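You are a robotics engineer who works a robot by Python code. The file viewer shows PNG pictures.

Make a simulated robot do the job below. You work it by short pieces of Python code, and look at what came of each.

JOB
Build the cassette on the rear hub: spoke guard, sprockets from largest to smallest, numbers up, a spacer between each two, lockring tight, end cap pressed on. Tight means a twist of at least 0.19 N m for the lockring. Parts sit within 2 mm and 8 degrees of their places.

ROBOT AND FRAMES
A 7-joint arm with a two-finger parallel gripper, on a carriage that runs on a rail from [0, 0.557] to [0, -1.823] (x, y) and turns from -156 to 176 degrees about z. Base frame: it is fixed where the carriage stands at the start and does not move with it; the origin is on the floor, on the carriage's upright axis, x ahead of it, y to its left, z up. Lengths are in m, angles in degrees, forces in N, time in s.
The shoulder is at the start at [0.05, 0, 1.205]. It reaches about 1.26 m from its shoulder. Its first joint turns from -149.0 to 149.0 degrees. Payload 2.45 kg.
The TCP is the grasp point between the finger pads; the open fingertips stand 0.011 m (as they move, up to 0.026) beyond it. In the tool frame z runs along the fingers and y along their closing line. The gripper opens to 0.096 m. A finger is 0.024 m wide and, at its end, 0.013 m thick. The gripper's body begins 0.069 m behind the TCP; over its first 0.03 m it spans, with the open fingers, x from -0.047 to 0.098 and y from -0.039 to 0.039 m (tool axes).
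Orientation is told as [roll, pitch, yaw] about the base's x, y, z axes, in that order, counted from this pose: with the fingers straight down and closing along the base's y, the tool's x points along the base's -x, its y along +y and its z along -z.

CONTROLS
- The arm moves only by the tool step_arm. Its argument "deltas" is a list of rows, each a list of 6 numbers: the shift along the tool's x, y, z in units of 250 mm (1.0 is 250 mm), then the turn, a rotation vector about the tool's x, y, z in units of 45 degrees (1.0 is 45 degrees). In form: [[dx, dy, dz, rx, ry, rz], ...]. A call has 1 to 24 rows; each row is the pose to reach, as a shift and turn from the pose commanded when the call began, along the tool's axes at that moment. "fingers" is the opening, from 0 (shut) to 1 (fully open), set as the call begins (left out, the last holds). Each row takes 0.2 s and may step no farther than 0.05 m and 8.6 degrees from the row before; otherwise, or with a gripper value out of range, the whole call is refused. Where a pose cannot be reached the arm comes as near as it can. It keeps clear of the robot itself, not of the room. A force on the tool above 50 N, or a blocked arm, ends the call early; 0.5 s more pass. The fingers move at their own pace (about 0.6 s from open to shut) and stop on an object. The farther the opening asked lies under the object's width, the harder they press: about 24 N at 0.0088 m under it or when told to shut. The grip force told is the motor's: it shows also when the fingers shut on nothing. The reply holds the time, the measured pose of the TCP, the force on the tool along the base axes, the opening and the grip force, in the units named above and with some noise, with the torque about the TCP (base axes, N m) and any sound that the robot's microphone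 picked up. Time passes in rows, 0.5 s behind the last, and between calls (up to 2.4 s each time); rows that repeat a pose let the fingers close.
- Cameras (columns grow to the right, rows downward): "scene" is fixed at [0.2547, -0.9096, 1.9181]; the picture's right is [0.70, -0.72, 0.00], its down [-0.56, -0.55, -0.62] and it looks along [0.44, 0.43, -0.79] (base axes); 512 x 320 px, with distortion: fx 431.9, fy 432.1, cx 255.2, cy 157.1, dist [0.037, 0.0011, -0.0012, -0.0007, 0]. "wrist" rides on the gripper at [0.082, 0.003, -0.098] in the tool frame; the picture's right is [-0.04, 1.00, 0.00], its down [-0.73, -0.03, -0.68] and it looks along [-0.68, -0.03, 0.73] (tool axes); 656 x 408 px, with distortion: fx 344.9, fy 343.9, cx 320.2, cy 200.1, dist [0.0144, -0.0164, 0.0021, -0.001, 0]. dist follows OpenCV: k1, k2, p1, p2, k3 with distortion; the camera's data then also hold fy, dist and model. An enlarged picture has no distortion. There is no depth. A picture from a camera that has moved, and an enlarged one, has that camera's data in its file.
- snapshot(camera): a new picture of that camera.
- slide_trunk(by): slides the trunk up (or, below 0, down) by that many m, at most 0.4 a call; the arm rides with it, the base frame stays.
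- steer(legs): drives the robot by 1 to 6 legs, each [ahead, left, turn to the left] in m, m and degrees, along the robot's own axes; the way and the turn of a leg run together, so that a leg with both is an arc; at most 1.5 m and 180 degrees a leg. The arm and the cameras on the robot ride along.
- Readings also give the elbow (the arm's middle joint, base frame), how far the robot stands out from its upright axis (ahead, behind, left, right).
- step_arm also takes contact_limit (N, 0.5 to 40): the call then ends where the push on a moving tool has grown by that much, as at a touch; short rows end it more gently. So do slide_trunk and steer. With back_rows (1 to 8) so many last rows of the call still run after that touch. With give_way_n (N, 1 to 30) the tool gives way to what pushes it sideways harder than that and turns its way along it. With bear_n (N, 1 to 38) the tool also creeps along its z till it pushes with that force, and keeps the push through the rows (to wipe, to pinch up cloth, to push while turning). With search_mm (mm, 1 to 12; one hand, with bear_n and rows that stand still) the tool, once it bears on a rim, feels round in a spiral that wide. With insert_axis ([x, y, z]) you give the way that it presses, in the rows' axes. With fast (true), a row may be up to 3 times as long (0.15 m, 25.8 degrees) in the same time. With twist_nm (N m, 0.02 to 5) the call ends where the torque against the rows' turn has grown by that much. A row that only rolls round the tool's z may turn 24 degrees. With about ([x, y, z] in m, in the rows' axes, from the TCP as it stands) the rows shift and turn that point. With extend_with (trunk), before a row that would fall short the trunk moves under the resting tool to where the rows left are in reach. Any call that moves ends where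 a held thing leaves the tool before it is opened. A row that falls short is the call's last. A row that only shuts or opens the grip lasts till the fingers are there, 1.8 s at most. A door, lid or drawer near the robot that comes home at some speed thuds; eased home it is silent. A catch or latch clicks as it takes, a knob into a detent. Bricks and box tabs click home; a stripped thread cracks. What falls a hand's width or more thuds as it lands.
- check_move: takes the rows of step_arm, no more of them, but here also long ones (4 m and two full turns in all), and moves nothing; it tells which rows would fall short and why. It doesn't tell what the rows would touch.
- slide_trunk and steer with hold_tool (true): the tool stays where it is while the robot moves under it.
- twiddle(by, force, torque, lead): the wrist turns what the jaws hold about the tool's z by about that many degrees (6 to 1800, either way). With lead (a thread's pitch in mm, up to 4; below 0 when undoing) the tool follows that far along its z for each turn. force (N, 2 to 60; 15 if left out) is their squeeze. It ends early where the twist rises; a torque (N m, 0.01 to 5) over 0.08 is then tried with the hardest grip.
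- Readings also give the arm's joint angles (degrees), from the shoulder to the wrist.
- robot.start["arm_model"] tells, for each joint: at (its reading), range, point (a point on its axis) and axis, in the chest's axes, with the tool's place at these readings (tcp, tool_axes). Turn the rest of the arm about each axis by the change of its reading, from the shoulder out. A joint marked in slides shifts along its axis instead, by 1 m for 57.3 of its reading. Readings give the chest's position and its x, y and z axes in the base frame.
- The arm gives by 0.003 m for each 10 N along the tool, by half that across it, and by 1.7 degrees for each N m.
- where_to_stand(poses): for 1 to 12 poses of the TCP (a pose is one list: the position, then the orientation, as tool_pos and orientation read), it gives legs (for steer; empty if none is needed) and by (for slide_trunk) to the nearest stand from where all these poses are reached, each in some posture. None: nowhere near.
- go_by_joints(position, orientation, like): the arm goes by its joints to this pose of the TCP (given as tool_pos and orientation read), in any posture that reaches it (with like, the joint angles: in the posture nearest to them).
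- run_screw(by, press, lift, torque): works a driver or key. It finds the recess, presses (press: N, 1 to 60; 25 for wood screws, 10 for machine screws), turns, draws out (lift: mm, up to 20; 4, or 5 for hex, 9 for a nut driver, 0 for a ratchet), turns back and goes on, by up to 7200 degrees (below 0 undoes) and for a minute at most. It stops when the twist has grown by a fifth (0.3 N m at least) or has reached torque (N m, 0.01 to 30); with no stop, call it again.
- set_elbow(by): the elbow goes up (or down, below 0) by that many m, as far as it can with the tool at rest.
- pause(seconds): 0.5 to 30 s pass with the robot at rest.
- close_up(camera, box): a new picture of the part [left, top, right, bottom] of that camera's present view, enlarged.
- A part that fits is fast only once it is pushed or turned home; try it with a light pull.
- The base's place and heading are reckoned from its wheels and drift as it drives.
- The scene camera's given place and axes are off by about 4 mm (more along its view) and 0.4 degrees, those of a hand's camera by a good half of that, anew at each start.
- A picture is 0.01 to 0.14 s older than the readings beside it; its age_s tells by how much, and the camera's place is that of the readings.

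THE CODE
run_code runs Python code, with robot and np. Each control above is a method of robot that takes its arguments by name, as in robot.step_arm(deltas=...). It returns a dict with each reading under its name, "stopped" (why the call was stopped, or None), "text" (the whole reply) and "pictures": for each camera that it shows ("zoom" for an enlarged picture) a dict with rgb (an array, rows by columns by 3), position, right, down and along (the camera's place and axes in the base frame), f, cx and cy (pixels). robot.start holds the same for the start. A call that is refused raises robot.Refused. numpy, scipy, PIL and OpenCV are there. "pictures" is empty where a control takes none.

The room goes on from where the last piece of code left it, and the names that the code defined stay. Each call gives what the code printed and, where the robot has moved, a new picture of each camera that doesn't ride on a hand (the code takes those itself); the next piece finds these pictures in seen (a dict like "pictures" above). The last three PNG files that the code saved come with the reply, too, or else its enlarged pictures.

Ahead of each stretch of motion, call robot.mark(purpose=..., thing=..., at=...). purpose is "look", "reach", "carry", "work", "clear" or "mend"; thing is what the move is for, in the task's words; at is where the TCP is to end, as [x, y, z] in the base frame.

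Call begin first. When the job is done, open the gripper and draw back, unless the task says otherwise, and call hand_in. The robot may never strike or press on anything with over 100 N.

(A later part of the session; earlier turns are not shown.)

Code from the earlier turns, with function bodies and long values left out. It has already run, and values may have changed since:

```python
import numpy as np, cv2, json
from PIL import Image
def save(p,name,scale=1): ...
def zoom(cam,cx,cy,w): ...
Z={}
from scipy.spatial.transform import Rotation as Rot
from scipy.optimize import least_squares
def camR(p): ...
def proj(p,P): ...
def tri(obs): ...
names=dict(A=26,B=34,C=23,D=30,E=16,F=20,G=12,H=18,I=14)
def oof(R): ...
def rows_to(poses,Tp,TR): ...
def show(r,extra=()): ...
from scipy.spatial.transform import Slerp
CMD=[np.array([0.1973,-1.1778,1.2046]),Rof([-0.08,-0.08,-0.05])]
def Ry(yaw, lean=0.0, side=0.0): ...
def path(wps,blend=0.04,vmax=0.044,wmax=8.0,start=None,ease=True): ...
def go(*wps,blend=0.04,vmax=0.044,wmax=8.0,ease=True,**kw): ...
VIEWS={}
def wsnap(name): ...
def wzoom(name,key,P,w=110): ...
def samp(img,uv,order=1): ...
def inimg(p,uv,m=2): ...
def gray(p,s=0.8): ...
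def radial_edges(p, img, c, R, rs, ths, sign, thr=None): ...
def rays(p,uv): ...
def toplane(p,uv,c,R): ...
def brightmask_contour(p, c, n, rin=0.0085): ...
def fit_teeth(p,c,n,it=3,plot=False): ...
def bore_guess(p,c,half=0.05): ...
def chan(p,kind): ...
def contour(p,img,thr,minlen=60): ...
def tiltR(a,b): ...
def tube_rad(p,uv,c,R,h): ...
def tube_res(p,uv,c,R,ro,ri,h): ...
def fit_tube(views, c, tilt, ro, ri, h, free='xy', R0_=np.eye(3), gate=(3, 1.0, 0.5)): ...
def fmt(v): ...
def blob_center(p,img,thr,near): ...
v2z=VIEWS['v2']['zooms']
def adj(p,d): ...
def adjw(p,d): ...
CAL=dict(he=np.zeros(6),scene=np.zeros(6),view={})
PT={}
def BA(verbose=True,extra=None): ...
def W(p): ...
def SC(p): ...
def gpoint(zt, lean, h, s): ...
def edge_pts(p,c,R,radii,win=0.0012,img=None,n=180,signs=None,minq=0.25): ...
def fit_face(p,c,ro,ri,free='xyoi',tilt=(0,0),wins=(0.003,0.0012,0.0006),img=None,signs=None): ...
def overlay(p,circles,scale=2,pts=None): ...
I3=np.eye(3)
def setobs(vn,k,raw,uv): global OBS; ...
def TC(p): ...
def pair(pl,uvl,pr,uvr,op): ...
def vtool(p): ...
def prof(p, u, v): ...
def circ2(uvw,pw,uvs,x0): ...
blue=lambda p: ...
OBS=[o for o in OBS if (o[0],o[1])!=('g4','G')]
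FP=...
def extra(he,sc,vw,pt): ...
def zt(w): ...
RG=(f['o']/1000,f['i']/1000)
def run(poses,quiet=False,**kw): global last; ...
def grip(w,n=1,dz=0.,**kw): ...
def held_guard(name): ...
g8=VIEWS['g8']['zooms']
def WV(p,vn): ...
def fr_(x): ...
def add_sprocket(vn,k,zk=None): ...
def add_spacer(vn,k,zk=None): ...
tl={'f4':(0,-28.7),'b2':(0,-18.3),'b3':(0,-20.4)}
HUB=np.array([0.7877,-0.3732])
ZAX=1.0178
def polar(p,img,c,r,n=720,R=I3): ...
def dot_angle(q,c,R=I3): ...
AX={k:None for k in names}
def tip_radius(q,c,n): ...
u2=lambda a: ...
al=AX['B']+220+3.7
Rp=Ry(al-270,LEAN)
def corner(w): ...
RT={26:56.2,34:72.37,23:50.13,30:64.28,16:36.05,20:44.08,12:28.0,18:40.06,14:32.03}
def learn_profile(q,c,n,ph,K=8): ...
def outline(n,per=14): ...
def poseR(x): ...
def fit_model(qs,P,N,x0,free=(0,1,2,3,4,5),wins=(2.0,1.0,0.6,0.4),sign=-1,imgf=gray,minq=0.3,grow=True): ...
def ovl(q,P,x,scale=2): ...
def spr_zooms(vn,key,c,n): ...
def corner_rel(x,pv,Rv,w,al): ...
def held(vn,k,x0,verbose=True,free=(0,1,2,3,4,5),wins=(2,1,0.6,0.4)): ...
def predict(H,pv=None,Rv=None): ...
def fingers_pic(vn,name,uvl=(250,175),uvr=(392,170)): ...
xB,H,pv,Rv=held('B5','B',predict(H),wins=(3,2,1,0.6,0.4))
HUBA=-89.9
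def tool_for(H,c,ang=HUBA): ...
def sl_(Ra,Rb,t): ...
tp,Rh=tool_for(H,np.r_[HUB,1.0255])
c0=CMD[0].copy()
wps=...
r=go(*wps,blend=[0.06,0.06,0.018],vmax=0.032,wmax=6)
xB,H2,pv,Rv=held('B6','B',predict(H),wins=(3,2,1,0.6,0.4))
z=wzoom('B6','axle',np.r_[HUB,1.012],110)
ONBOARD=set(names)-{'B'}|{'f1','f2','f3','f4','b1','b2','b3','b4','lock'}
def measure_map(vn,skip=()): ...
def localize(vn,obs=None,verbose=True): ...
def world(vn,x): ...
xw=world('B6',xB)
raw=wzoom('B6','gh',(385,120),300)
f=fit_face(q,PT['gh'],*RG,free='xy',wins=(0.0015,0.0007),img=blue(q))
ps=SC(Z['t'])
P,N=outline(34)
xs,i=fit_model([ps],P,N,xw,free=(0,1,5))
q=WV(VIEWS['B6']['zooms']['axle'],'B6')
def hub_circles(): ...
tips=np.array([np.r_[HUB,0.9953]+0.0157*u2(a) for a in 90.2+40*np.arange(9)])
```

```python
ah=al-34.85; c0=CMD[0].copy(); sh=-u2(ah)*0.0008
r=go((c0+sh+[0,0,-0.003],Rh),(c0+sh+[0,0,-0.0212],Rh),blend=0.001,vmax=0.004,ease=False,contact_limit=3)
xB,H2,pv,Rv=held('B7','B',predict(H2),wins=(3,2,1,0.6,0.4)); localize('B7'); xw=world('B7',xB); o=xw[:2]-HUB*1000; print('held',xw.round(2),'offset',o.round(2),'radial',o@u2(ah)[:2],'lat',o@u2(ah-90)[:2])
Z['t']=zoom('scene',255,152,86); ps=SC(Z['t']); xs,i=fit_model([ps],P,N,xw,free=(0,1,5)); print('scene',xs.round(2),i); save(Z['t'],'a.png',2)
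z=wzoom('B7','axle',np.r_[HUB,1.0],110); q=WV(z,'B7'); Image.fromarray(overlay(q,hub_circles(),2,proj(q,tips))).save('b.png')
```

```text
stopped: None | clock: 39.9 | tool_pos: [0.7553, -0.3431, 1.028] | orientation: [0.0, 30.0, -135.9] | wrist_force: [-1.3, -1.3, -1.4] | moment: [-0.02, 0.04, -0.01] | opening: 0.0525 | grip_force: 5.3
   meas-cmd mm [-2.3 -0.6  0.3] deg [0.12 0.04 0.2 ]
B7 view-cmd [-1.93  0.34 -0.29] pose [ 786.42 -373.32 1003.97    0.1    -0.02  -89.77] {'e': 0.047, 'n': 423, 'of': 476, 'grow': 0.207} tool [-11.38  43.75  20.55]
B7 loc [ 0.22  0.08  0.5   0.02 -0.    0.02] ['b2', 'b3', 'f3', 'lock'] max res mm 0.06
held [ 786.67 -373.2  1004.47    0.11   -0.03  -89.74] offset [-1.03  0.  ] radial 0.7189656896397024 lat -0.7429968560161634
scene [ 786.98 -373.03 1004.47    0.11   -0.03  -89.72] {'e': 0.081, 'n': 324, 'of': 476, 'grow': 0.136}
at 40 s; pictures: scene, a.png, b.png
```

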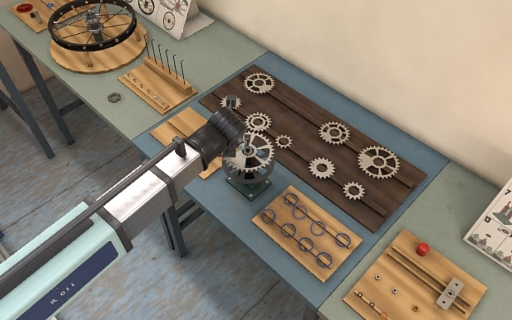

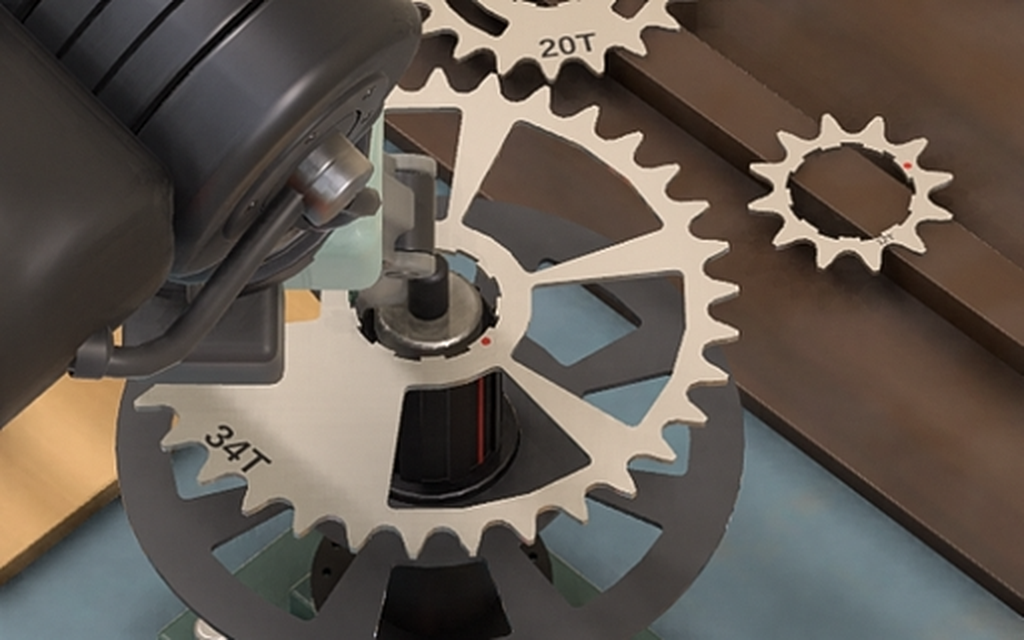

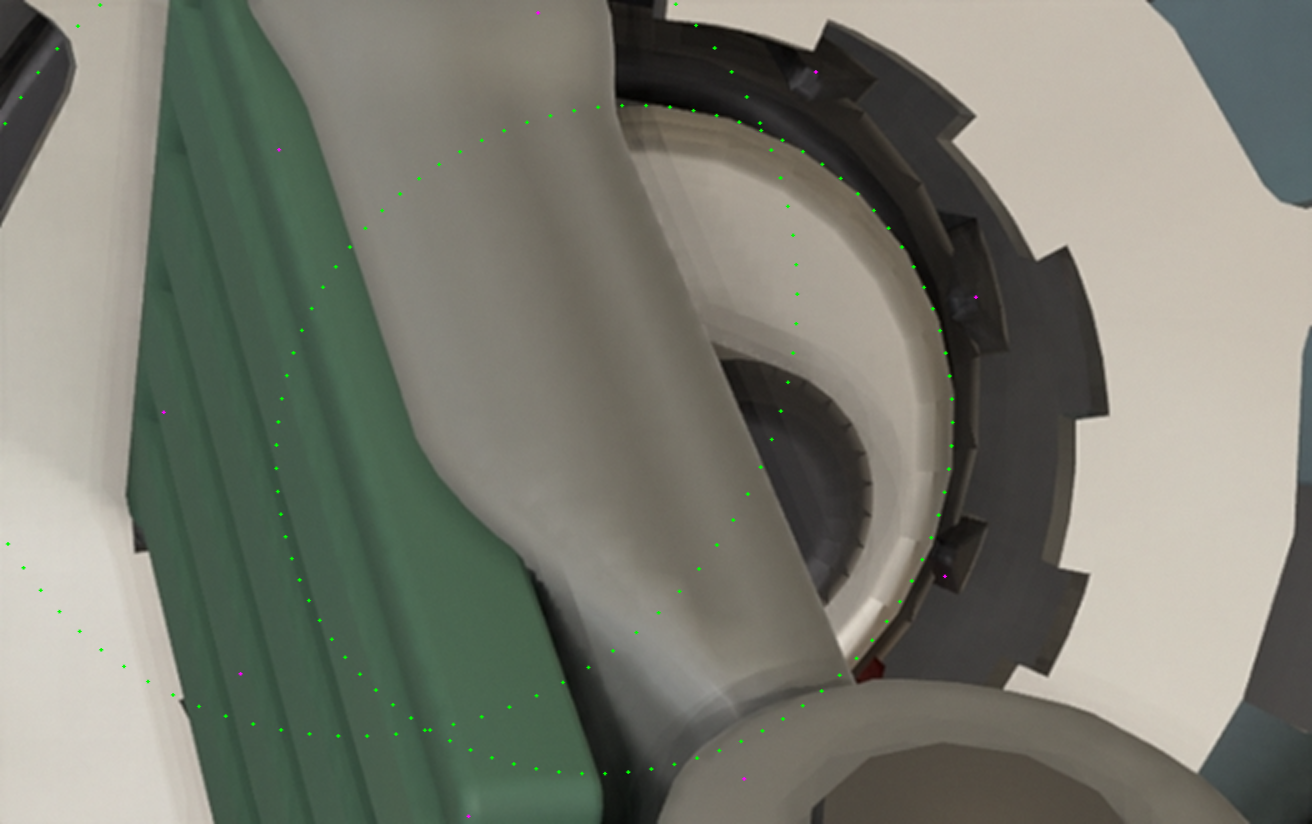

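```python
r=run([(CMD[0]+u2(ah-90)*0.0006-u2(ah)*0.0003,Rh)])
xB,H2,pv,Rv=held('B8','B',predict(H2),wins=(3,2,1,0.6,0.4)); localize('B8'); xw=world('B8',xB); o=xw[:2]-HUB*1000; print('held',xw.round(2),'offset',o.round(2),'radial',o@u2(ah)[:2],'lat',o@u2(ah-90)[:2])
Z['t']=zoom('scene',255,152,86); ps=SC(Z['t']); xs,i=fit_model([ps],P,N,xw,free=(0,1,5)); print('scene',xs.round(2),i)
o=(o+xs[:2]-HUB*1000)/2
if np.hypot(*o)<0.7:
    robot.mark(purpose='clear',thing='34T sprocket',at=CMD[0].tolist())
    r=grip(0.0560)
    p=wsnap('B9'); save(p,'a.png',2); Z['t']=zoom('scene',252,160,86); save(Z['t'],'b.png',2)
```

```text
stopped: None | clock: 40.3 | tool_pos: [0.7555, -0.3428, 1.0279] | orientation: [0.1, 30.0, -135.9] | wrist_force: [-0.2, -0.7, 0.6] | moment: [-0.04, 0.04, -0.04] | opening: 0.0525 | grip_force: 5.2
   meas-cmd mm [-2.8 -0.5  0.2] deg [ 0.06 -0.02  0.16]
B8 view-cmd [-2.41  0.4  -0.39] pose [ 786.58 -373.14 1003.87    0.02   -0.07  -89.78] {'e': 0.048, 'n': 421, 'of': 476, 'grow': 0.22} tool [-11.44  43.77  20.6 ]
B8 loc [ 0.13 -0.01  0.55  0.01 -0.    0.02] ['b2', 'b3', 'f3', 'lock'] max res mm 0.07
held [ 786.74 -373.11 1004.41    0.03   -0.07  -89.76] offset [-0.96  0.09] radial 0.7281689819056429 lat -0.6356719312421362
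scene [ 787.02 -372.98 1004.41    0.03   -0.07  -89.74] {'e': 0.088, 'n': 326, 'of': 476, 'grow': 0.145}
at 40 s; pictures: scene, 220_zoom.png, 221_zoom.png, 222_zoom.png
```

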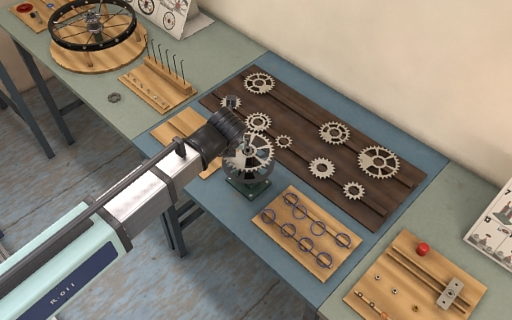

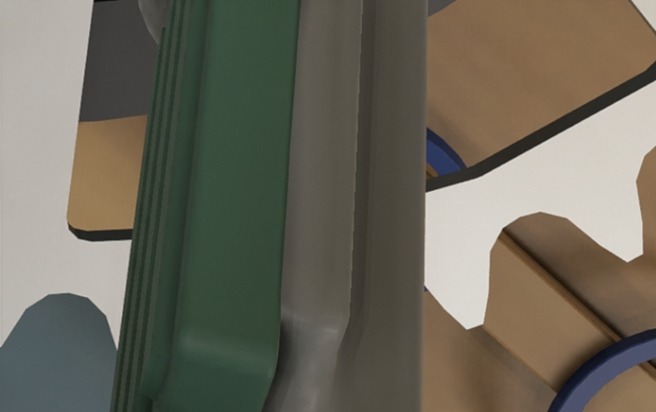

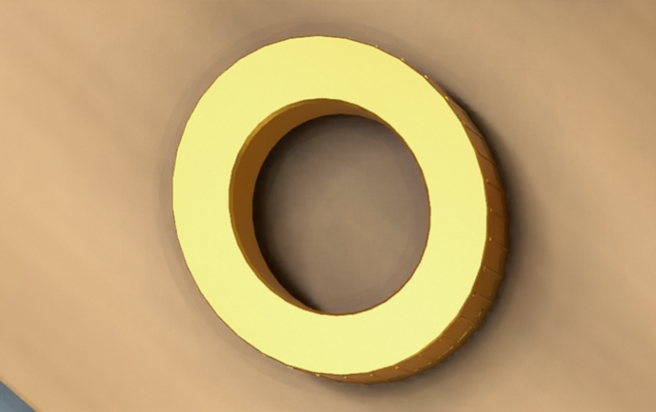

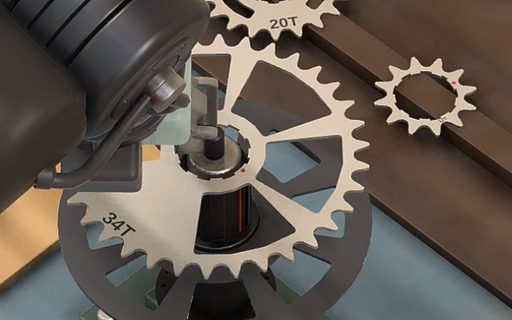

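```python
def check_at_hub(vn,k,H,ah):
    x,H2,pv,Rv=held(vn,k,predict(H),wins=(3,2,1,0.6,0.4)); localize(vn); xw=world(vn,x); o=xw[:2]-HUB*1000
    Z['t']=zoom('scene',255,152,86); ps=SC(Z['t']); P,N=outline(names[k]); xs,i=fit_model([ps],P,N,xw,free=(0,1,5)); os_=xs[:2]-HUB*1000
    print('  held',xw.round(2),'offset',o.round(2),'scene',os_.round(2),i['e'],i['n'])
    if i['e']<0.13 and i['n']>0.3*i['of'] and np.hypot(*(os_-o))<1.2: o=(o+os_)/2
    print('  radial',round(o@u2(ah)[:2],2),'lateral',round(o@u2(ah-90)[:2],2)); return xw,o,H2
r=run([(CMD[0]+[0.0002,0,0.0006],Rh)])
xw,o,H2=check_at_hub('B9','B',H2,ah)
if np.hypot(*o)<0.7:
    robot.mark(purpose='clear',thing='34T sprocket',at=CMD[0].tolist())
    r=grip(0.0560)
    p=wsnap('B10'); save(p,'a.png',2); Z['t']=zoom('scene',252,160,86); save(Z['t'],'b.png',2)
else: save(Z['t'],'b.png',2)
```

```text
stopped: None | clock: 40.7 | tool_pos: [0.7573, -0.3414, 1.0268] | orientation: [0.1, 29.9, -135.9] | wrist_force: [0.0, -0.8, -1.8] | moment: [0.03, 0.03, 0.0] | opening: 0.0525 | grip_force: 5.6
   meas-cmd mm [-1.2  0.9 -1.5] deg [-0.01  0.06  0.16]
B9 view-cmd [-2.47  0.59 -0.99] pose [ 786.7  -372.88 1003.79    0.08    0.02  -89.76] {'e': 0.05, 'n': 420, 'of': 476, 'grow': 0.218} tool [-11.42  43.75  20.59]
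B9 loc [ 0.63 -0.    0.74 -0.01 -0.02 -0.  ] ['b2', 'b3', 'f3', 'lock'] max res mm 0.04
  held [ 787.39 -372.91 1004.54    0.07   -0.01  -89.76] offset [-0.31  0.29] scene [-0.23  0.72] 0.095 324
  radial 0.55 lateral 0.15
stopped: None | clock: 41.5 | tool_pos: [0.7571, -0.341, 1.0272] | orientation: [0.0, 29.9, -135.9] | wrist_force: [-1.4, 1.6, 0.0] | moment: [0.01, 0.05, 0.02] | opening: 0.0558 | grip_force: 0.1
   meas-cmd mm [-1.4  1.3 -1.1] deg [0.05 0.12 0.2 ]
   TEXT ['mean force: [-1.03, 0.76, -0.59]']
at 42 s; pictures: scene, a.png, b.png
```

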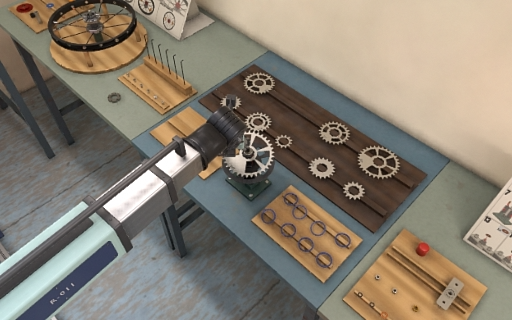

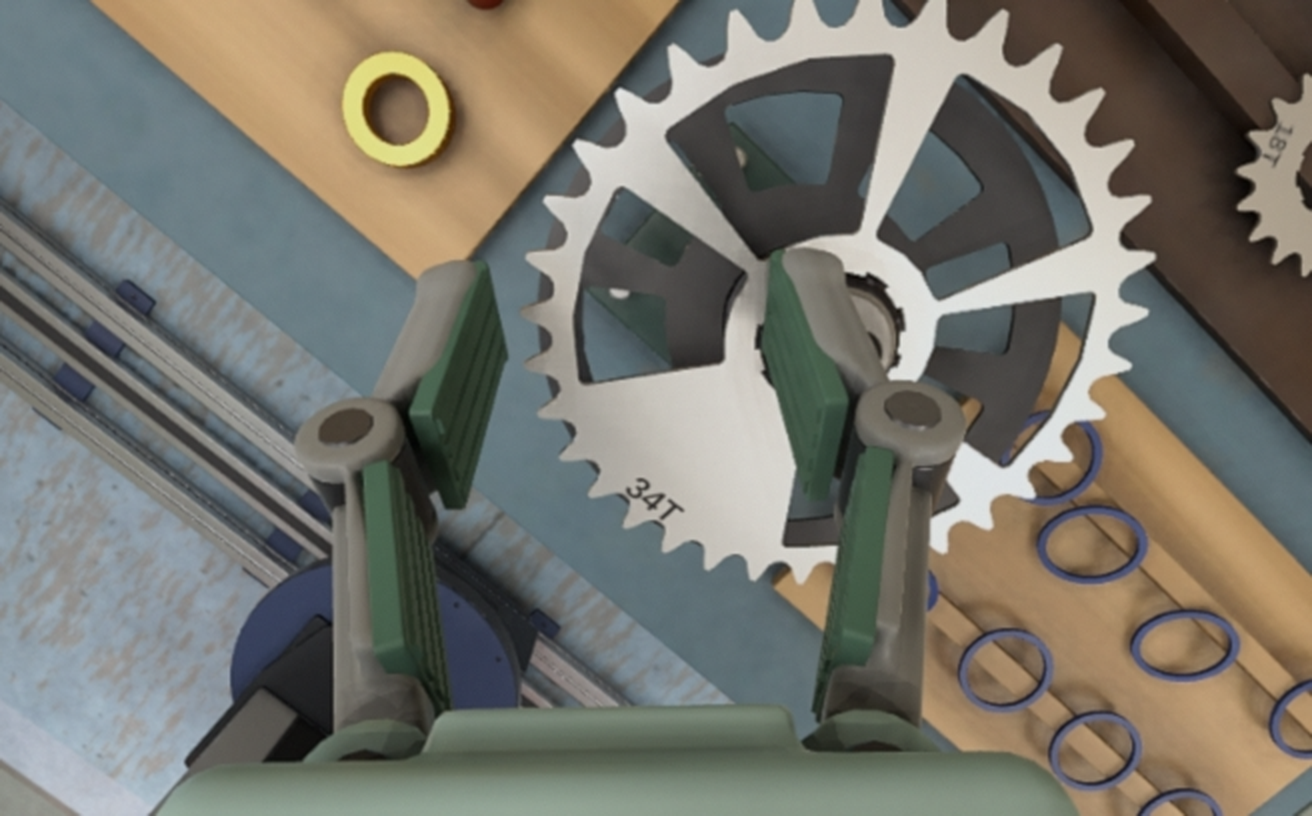

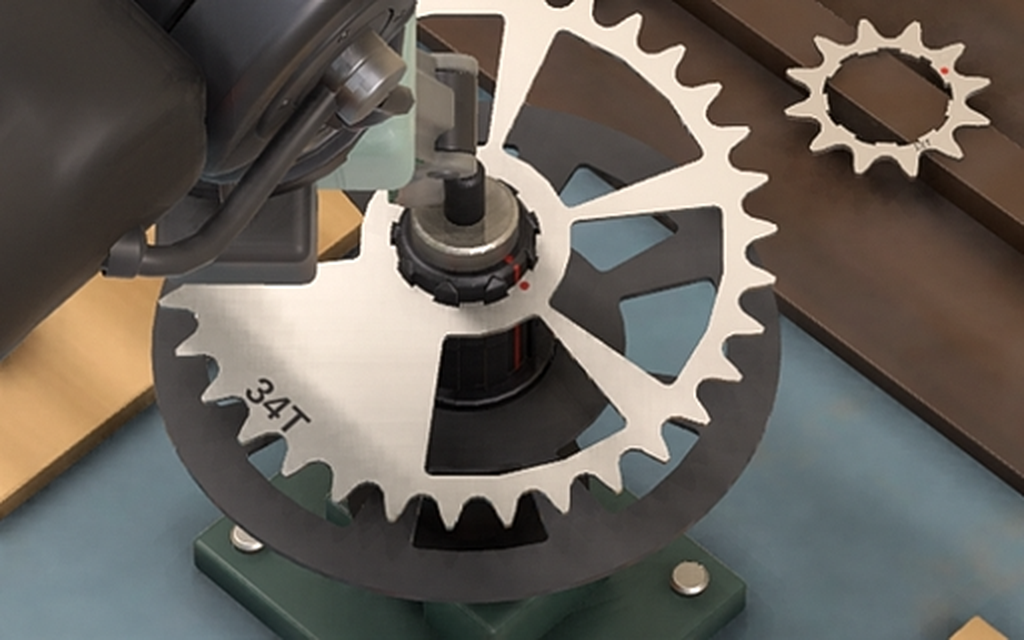

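```python
def find_on_hub(vn,k,zs=np.arange(958,1000,2.),tilts=np.arange(-12,12.1,2),use_scene=True,ang=HUBA):
    n=names[k]; P,N=outline(n); p=VIEWS[vn]
    raw=spr_zooms(vn,k,np.r_[HUB,np.mean(zs)/1000],n if n>30 else n); qs=[WV(raw,vn) if vn in CAL['view'] else W(raw)]
    if use_scene: Z['t']=zoom('scene',250,158,96); qs.append(SC(Z['t']))
    gs=[gray(q,1.5) for q in qs]; best=[]
    for z in zs:
        for a in tilts:
            for b in tilts:
                x=np.r_[HUB*1000,z,a,b,ang]; R=poseR(x); X=x[:3]/1000+P[::2]@R.T; Nn=N[::2]@R.T*0.0009; s=0
                for q,g in zip(qs,gs): s+=np.clip(samp(g,proj(q,X-Nn))-samp(g,proj(q,X+Nn)),-40,40).mean()
                best.append((s,z,a,b))
    best.sort(reverse=True); _,z,a,b=best[0]
    x,i=fit_model(qs,P,N,np.r_[HUB*1000,z,a,b,ang],wins=(2,1.5,1,0.6,0.4)); print('on hub',x.round(2),i,best[0])
    return x,qs,P
wsnap('B10'); localize('B10'); x,qs,P=find_on_hub('B10','B',zs=np.arange(980,1000,1.5))
Image.fromarray(ovl(qs[0],P,x)).save('a.png')
Z['t']=zoom('scene',249,152,40); save(Z['t'],'b.png',2.5)
z=wzoom('B10','axle',np.r_[HUB,0.995],110); save(z,'c.png',2)
```

```text
B10 loc [ 0.61  0.14  0.72 -0.03 -0.02  0.  ] ['b2', 'b3', 'b4', 'f3', 'lock'] max res mm 0.09
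on hub [ 787.47 -373.59  992.68    9.14   -8.81  -90.45] {'e': 0.073, 'n': 773, 'of': 952, 'grow': 0.154} (np.float64(63.14091733946663), np.float64(992.0), np.float64(8.0), np.float64(-8.0))
at 42 s; pictures: a.png, b.png, c.png
```

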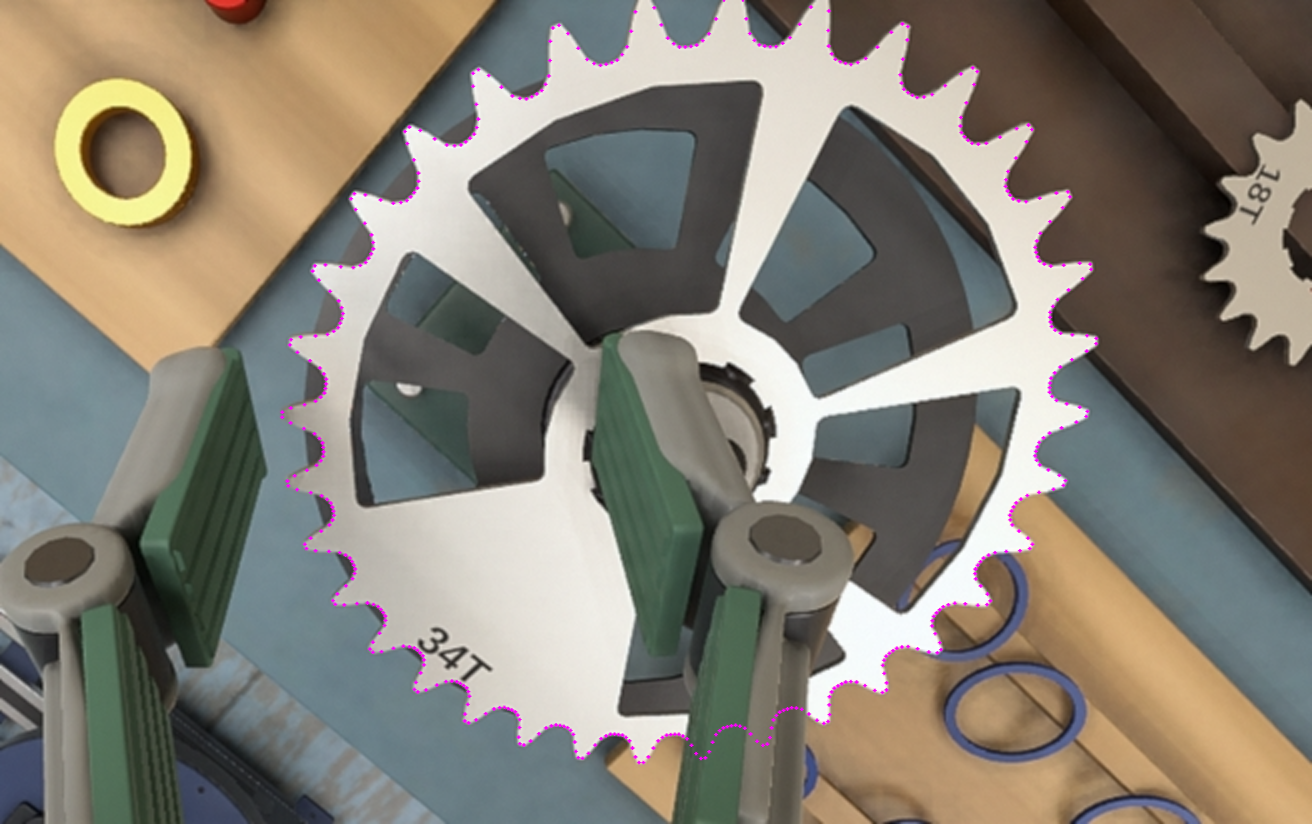

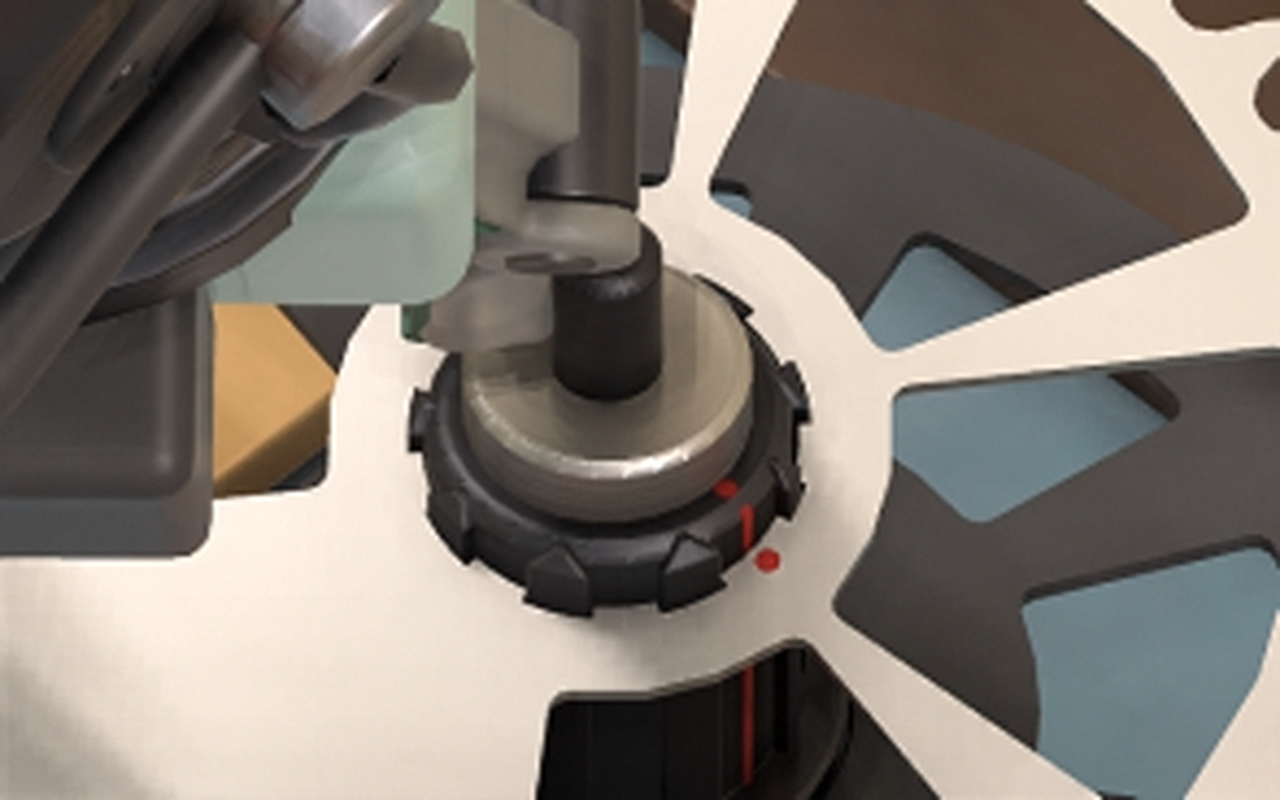

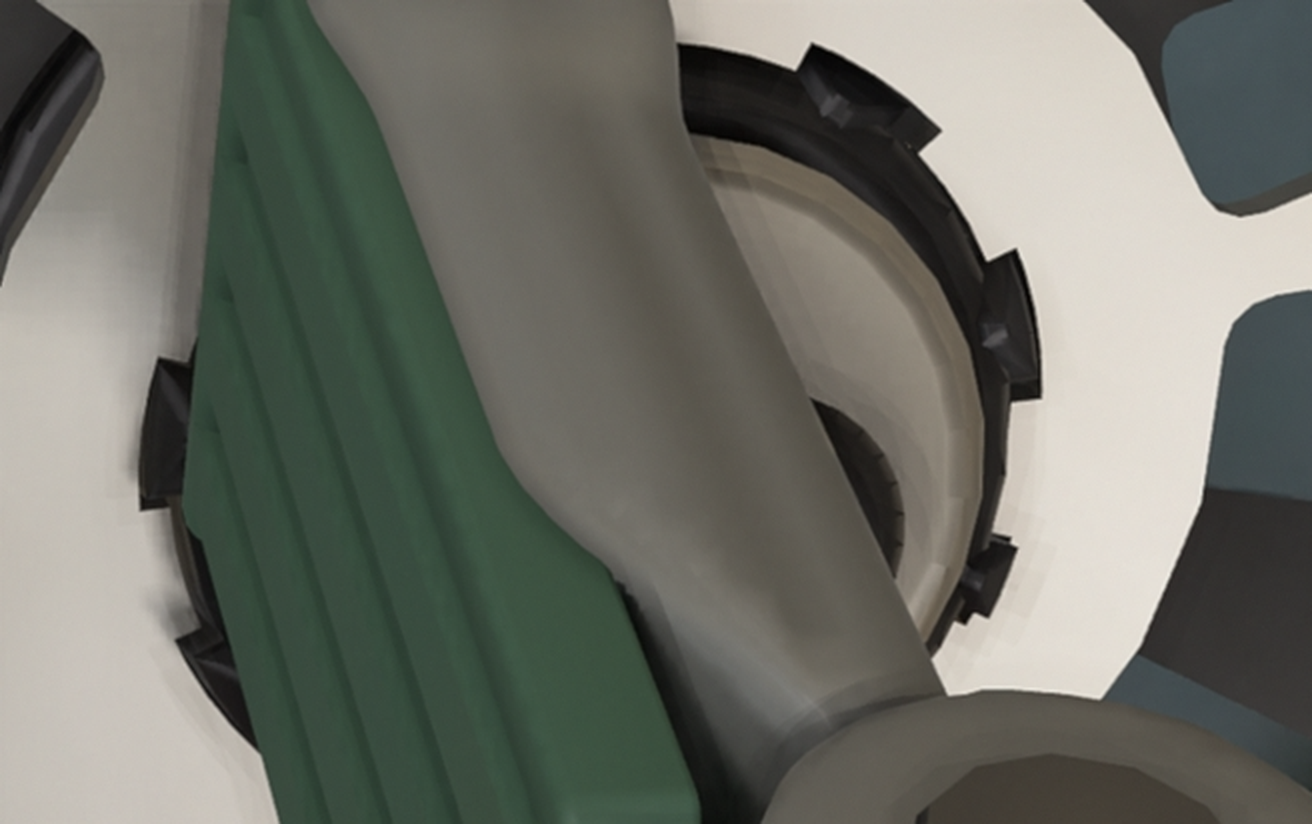

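```python
robot.mark(purpose='mend',thing='34T sprocket',at=(CMD[0]+u2(44)*0.028-[0,0,0.012]).tolist())
c0=CMD[0].copy(); a=c0+u2(44)*0.012+u2(ah)*0.001+[0,0,0.001]; b=c0+u2(44)*0.027-u2(ah)*0.006+[0,0,-0.0005]
r=go((a,Rh),(b,Rh),blend=0.005,vmax=0.015,quiet=True)
r=go((b+u2(44)*0.0015-[0,0,0.013],Rh),vmax=0.003,ease=False,contact_limit=6)
p=wsnap('B11'); save(p,'a.png',2); Z['t']=zoom('scene',252,160,86); save(Z['t'],'b.png',2)
```

```text
stopped: None | clock: 44.2 | tool_pos: [0.7807, -0.3264, 1.0161] | orientation: [0.1, 29.9, -135.8] | wrist_force: [-0.9, -0.6, 0.7] | moment: [0.0, 0.01, 0.01] | opening: 0.056 | grip_force: 0.0
   meas-cmd mm [-2.4  0.4  1.3] deg [-0.01  0.06  0.26]
at 44 s; pictures: scene, a.png, b.png
```

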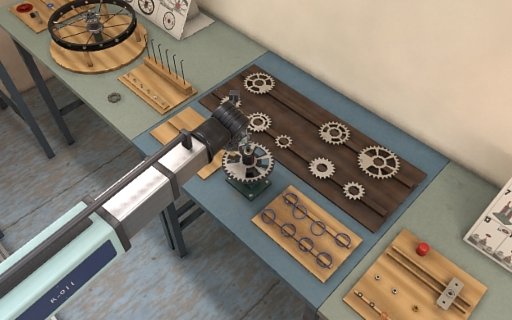

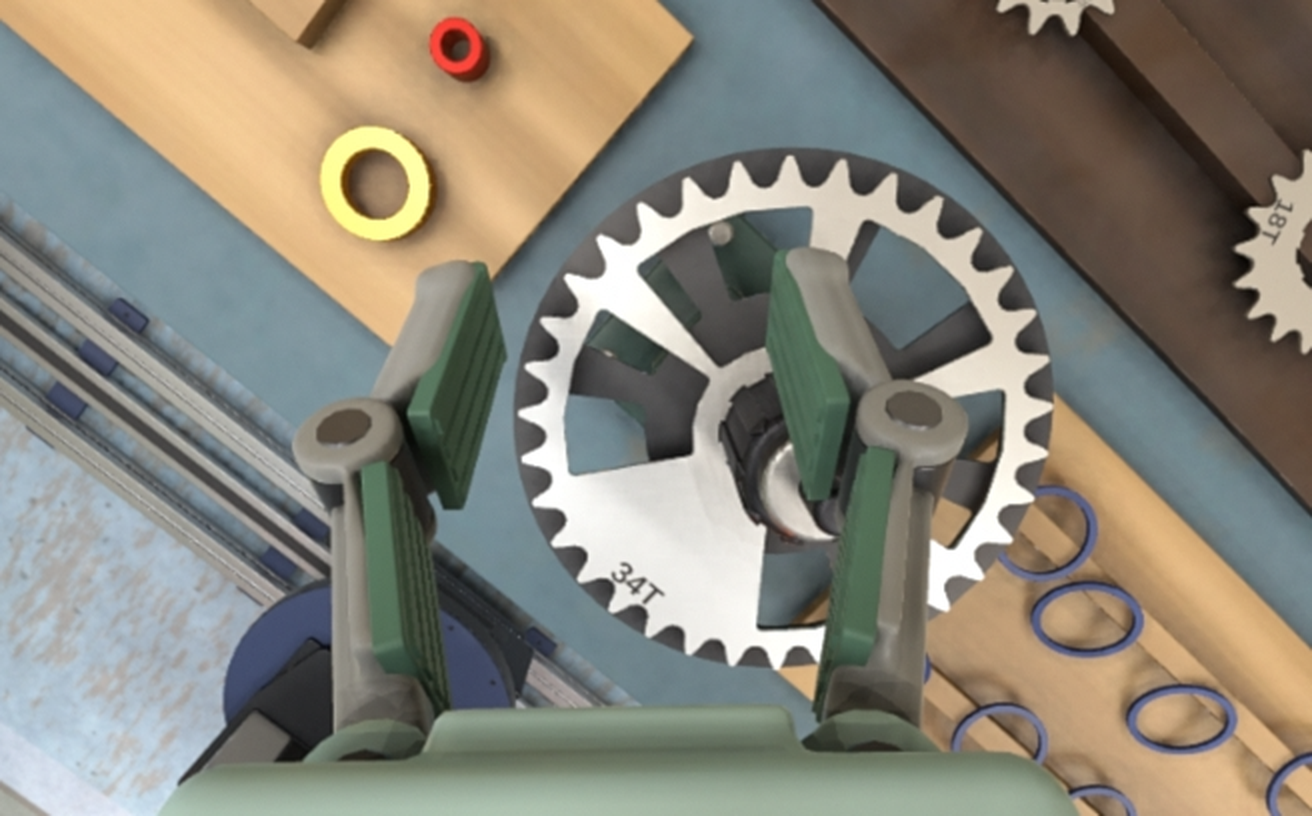

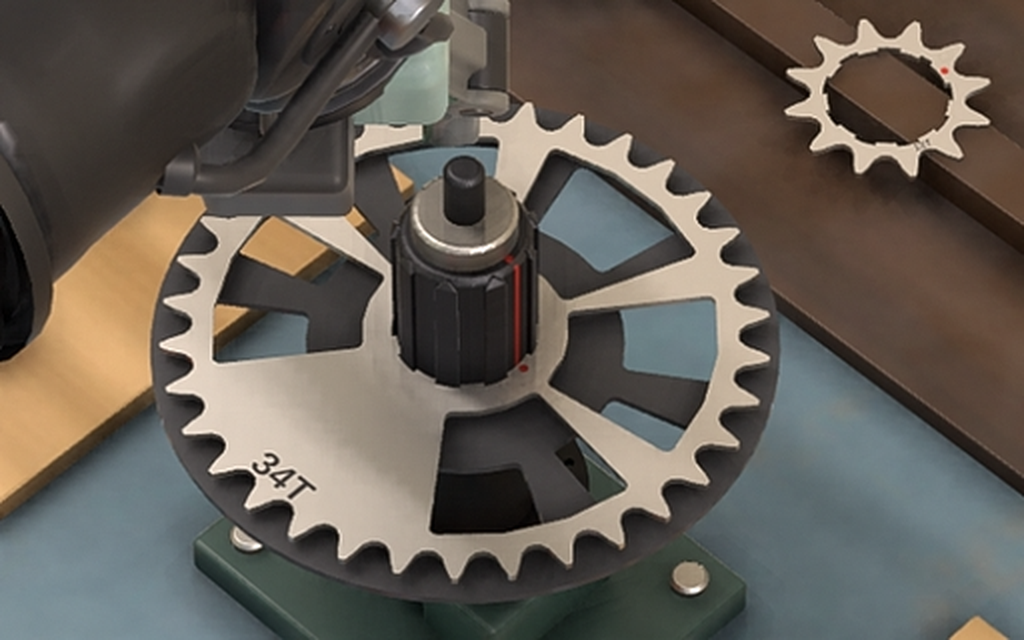

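```python
localize('B11'); x34,qs,P=find_on_hub('B11','B',zs=np.arange(954,966,1.5),tilts=[0.])
raw=wzoom('B11','cap',(230,24),110); q=WV(raw,'B11'); qs_=SC(Z['lock'])
print(tri([(qs_,645/2,137/2),(q,*blob_center(q,chan(q,'red'),35,(328,150)))]))
vs=[(qq,contour(qq,chan(qq,'red'),38)) for qq in (q,qs_)]
f=fit_tube(vs,[0.8055,-0.2175,0.877],(0,0),0.0088,0.0001,0.015,free='xyzoh',gate=(4,2,0.8)); print('cap',fmt(f)); CAP=f
Image.fromarray(np.hstack([cv2.resize(overlay(qq,[(f['c'],I3,f['o']/1000),(f['c']-[0,0,f['h']/1000],I3,f['o']/1000)]),(656,412)) for qq in (q,qs_)])).save('a.png')
BA(False,extra)
SP={}
for k in ('f1','f2','f3','f4','b1','b2','b3','b4'):
    vs=[]
    for o in OBS:
        if o[1]==k:
            qq=SC(o[2]) if o[0]=='scene' else WV(o[2],o[0]); vs.append((qq,contour(qq,chan(qq,'blue'),2)))
    f=fit_tube(vs,PT[k],tl.get(k,(0,0)),0.0208,0.01785,0.0022,free='xyzaboih',gate=(1.5,0.8,0.5)); SP[k]=f; print(k,len(vs),fmt(f))
```

```text
B11 loc [ 0.42  0.98 -0.3   0.01 -0.01 -0.01] ['b3', 'b4', 'lock'] max res mm 0.15
on hub [ 787.36 -373.17  958.57   -0.05   -0.02  -89.37] {'e': 0.068, 'n': 847, 'of': 952, 'grow': 0.196} (np.float64(71.1948802188329), np.float64(958.5), 0.0, 0.0)
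(array([ 0.8053, -0.2148,  0.8748]), [0.6, 0.6])
cap x=805.65 y=-213.09 z=873.18 a=0.00 b=0.00 o=9.31 i=0.10 h=12.90 e=0.06 n=459
he [ 2.095  -1.2695  0.777   0.1884 -0.1473  0.1639] sd [0.1728 0.5952 0.7444 0.0469 0.057  0.0671]
scene [ 4.7393 -1.3206  0.4701  0.0016 -0.4348  0.0412] cost 43.43789738496327 147
f1 4 x=742.50 y=-697.30 z=871.02 a=-0.15 b=-0.28 o=20.87 i=17.64 h=1.82 e=0.06 n=2595
f2 4 x=742.56 y=-635.30 z=871.00 a=-0.10 b=-0.16 o=20.88 i=17.65 h=1.81 e=0.06 n=2618
f3 8 x=742.55 y=-573.26 z=871.17 a=-0.16 b=-0.12 o=20.86 i=17.66 h=1.92 e=0.06 n=7303
f4 3 x=735.03 y=-503.89 z=870.70 a=-0.46 b=-29.04 o=20.90 i=17.69 h=2.04 e=0.04 n=2180
b1 5 x=822.49 y=-697.28 z=871.19 a=-0.16 b=-0.14 o=20.79 i=17.70 h=2.00 e=0.08 n=3161
b2 8 x=804.68 y=-626.29 z=867.41 a=-0.19 b=-18.34 o=20.85 i=17.70 h=1.98 e=0.06 n=7253
b3 10 x=808.12 y=-556.77 z=868.18 a=-0.07 b=-20.49 o=20.89 i=17.66 h=1.88 e=0.05 n=8801
b4 5 x=822.58 y=-511.27 z=871.37 a=0.03 b=-0.07 o=20.86 i=17.67 h=1.95 e=0.05 n=3810
at 44 s; pictures: a.png
```

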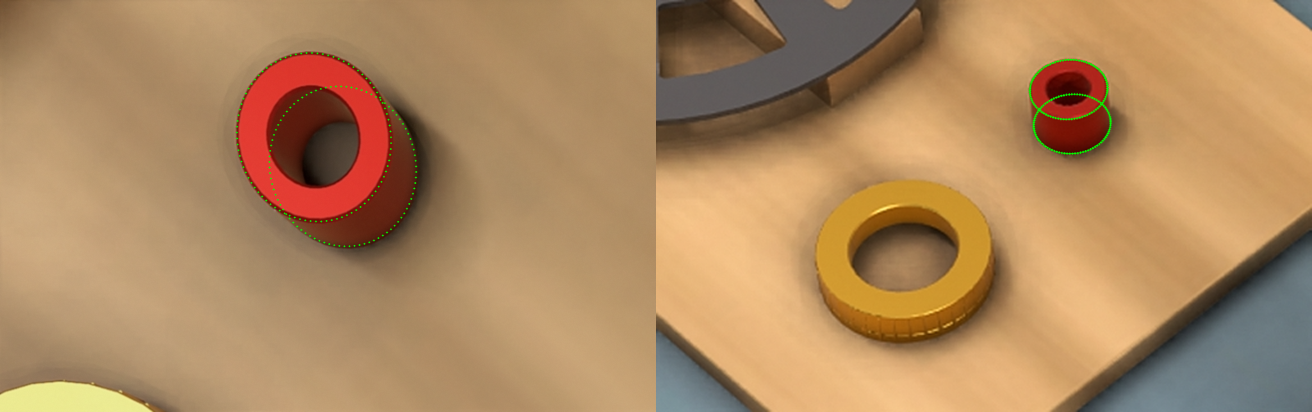

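```python
DZ=PT['axle'][2]-1.0178; print('dz',DZ,PT['axle'],PT['gh'],PT['D'],PT['A'],PT['C'])
hp=WV(v2z['hub'],'v2'); hs=SC(Z['hub2']); h8=WV(g8['flange'],'g8')
s=least_squares(fr_,[788,-373,950,26]); print('flange',s.x)
P,N=outline(34); raw=VIEWS['B11']['zooms']['B']; Z['t']=zoom('scene',250,158,96)
x34w,i=fit_model([WV(raw,'B11')],P,N,x34+[0,0,DZ*1000,0,0,0]); print(x34w,i)
x34,i=fit_model([WV(raw,'B11'),SC(Z['t'])],P,N,x34w); print(x34,i)
for a,b in FP: print(a[-1],pair(*a)[0],pair(*b)[0])
# boss and axle from the views that show them
def hub_fit(q,c0):
    zb=1.0030+DZ
    uvb=edge_pts(q,np.r_[c0,zb],I3,[0.0049],0.0012,signs=(1,),minq=0.5); d=toplane(q,uvb,np.r_[c0,zb],I3); toward=(q['position'][:2]-c0); toward/=np.linalg.norm(toward)
    uvb=uvb[(d@toward)>0.0005]
    f=lambda x:(np.linalg.norm(toplane(q,uvb,np.r_[x[:2]/1000,zb],I3),axis=1)*1000-x[2])
    s=least_squares(f,[*c0*1000,4.9],loss='cauchy',f_scale=0.05); return s.x,len(uvb)
for vn,k in (('v2','top'),('g8','axle')): print(vn,hub_fit(WV(VIEWS[vn]['zooms'][k],vn),HUB))
print('scene',hub_fit(hs,HUB))
```

```text
dz -0.0012862930394754724 [ 0.7879 -0.3732  1.0165] [ 0.7877 -0.3731  0.9533] [ 1.1128 -0.6136  0.8725] [ 1.1129 -0.1034  0.8725] [ 1.1127 -0.4436  0.8725]
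flange [ 787.7332 -373.3212  951.0102   26.0394]
[ 787.4201 -373.2203  957.4244    0.0128    0.0526  -89.3813] {'e': 0.048, 'n': 437, 'of': 476, 'grow': 0.233}
[ 787.4069 -373.2483  957.3205   -0.0573    0.0155  -89.3615] {'e': 0.049, 'n': 846, 'of': 952, 'grow': 0.25}
0.086 [ 12.0228 -42.9676  12.4857] [-11.087  -43.0144  12.0944]
0.0622 [ 11.1641 -31.0682  19.7803] [-11.5783 -31.112   19.476 ]
v2 (array([ 787.7862, -373.2634,    4.8936]), 84)
g8 (array([ 787.4108, -373.3286,    4.8809]), 68)
scene (array([ 787.7706, -373.3846,    4.8747]), 84)
at 44 s; pictures: 261_zoom.png
```

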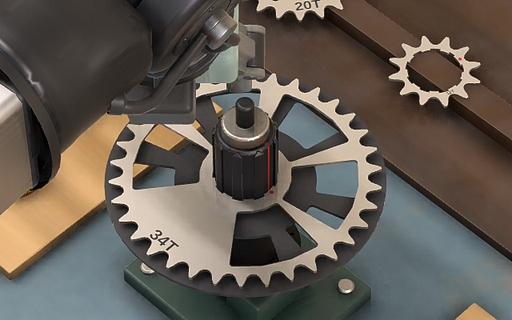

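```python
HUB=np.array([0.78772,-0.37332]); ZAX=1.0165; ZBOSS=1.0017; ZSH=0.9944; ZCOL=0.9555
def zt(w): return 0.01338+np.sqrt(0.058**2-(w/2-0.0065)**2)-0.04507
def ztip(w): return zt(w)+0.0009
CMD[0]=CMD[0]+[-0.0015,0.0004,0.0002]
def spacer_pose(vn,c,tilt,free='xyz',win=130):
    raw=wzoom(vn,'ring',np.array(c),win); q=W(raw); uv=contour(q,chan(q,'blue'),2)
    f=fit_tube([(q,uv)],c,tilt,0.02087,0.01767,0.00195,free=free,gate=(4,2,1,0.5)); return f,q,uv
def ringpic(q,f,name):
    R=tiltR(f['a'],f['b']); Image.fromarray(overlay(q,[(f['c'],R,f['o']/1000),(f['c'],R,f['i']/1000)])).save(name)
k='b4'; c=SP[k]['c']; Rs=Ry(-90,25); G=gpoint(ztip(0.041),25,0.0052,0.0035); tgt=c-[0,0,0.001]-Rs@G; print(tgt)
robot.mark(purpose='reach',thing='spacer',at=tgt.tolist())
c0=CMD[0].copy(); R0_=CMD[1].copy()
wps=[(c0+[0.004,0.004,0.05],R0_),([0.815,-0.44,1.068],Ry(-110,27)),([tgt[0],tgt[1]-0.008,1.0],Ry(-92,25)),(tgt+[0,0,0.03],Rs),(tgt+[0,0,0.008],Rs)]
r=go(*wps,blend=[0.02,0.06,0.05,0.02],fingers=0.051/0.096)
p=wsnap('s1a'); pv,Rv=vtool(p); f,q,uv=spacer_pose('s1a',c,(0,0),'xy',250); print(fmt(f),(pv-CMD[0])*1000,(f['c']-c)*1000); ringpic(q,f,'a.png')
```

```text
[ 0.8226 -0.5147  0.8934]
stopped: None | clock: 46.8 | tool_pos: [0.8244, -0.5133, 0.9007] | orientation: [0.2, 25.2, -89.8] | wrist_force: [0.5, -0.1, 1.2] | moment: [-0.01, -0.01, 0.01] | opening: 0.0508 | grip_force: 0.1
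   meas-cmd mm [ 1.8  1.4 -0.7] deg [ 0.2  -0.18  0.12]
x=822.13 y=-511.98 z=871.37 a=0.00 b=0.00 o=20.87 i=17.67 h=1.95 e=0.09 n=948 [0.1263 0.7187 0.7548] [-0.4472 -0.704   0.    ]
at 47 s; pictures: scene, a.png
```

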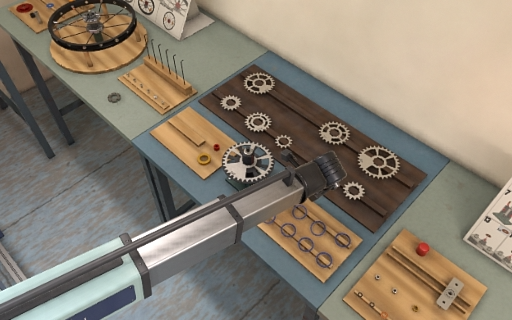

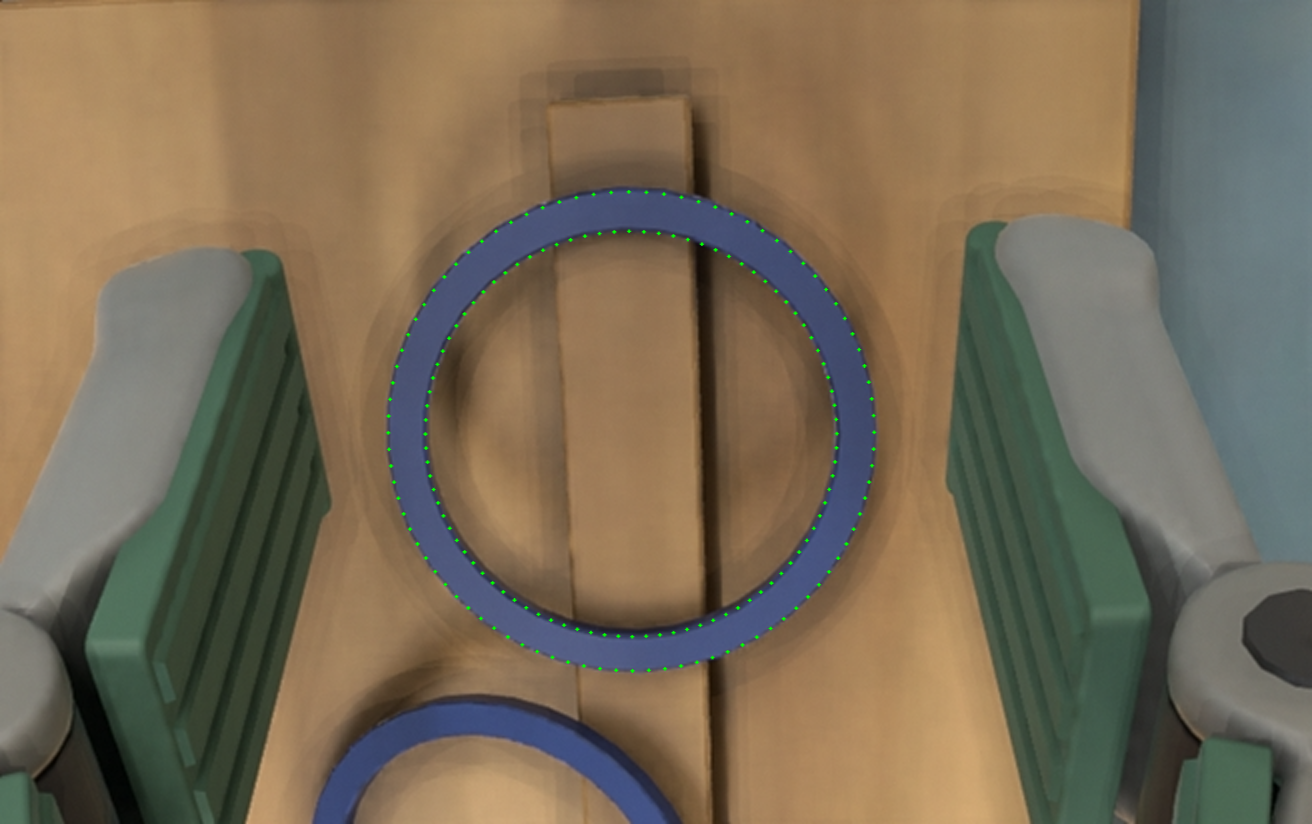

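```python
f,q,uv=spacer_pose('s1a',f['c'],(0,0),'xyz',250); print(fmt(f))
d=f['c']-[0,0,0.001]-(pv+Rv@G); print(d*1000)
r=go((CMD[0]+d,Rs),vmax=0.008,quiet=True)
r=grip(0.0365)
robot.mark(purpose='carry',thing='spacer',at=[HUB[0],HUB[1],0.985])
def ring_in_hand(vn,HR,win=230,free='xyzab'):
    p=wsnap(vn); pv,Rv=vtool(p); nz=Rv@HR[1]; ax=np.cross([0,0,1],nz); ab=np.degrees(ax/max(np.linalg.norm(ax),1e-12)*np.arccos(np.clip(nz[2],-1,1)))
    f,q,uv=spacer_pose(vn,pv+Rv@HR[0],ab[:2],free,win); H=(Rv.T@(f['c']-pv),Rv.T@tiltR(f['a'],f['b'])[:,2])
    print(vn,'ring',fmt(f),'tool',(H[0]*1000).round(2)); return f,q,H,pv,Rv
HR=(G+Rs.T@[0,0,0.001],Rs.T@np.array([0,0,1.]))
f,q,HR,pv,Rv=ring_in_hand('s1b',HR); ringpic(q,f,'a.png')
```

```text
x=822.16 y=-511.81 z=872.12 a=0.00 b=0.00 o=20.87 i=17.67 h=1.95 e=0.05 n=947
[-0.5669 -1.3413 -8.0173]
stopped: None | clock: 48.7 | tool_pos: [0.8226, -0.516, 0.8926] | orientation: [0.2, 25.2, -89.8] | wrist_force: [-1.0, -0.4, 0.2] | moment: [-0.01, 0.04, 0.0] | opening: 0.0419 | grip_force: 11.9
   meas-cmd mm [ 0.6  0.  -0.7] deg [ 0.2  -0.18  0.12]
   TEXT ['mean force: [-0.41, -0.08, 0.58]']
s1b ring x=823.19 y=-510.86 z=872.58 a=1.07 b=0.64 o=20.87 i=17.67 h=1.95 e=0.05 n=1092 tool [-5.61 -0.   20.52]
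at 49 s; pictures: scene, a.png
```

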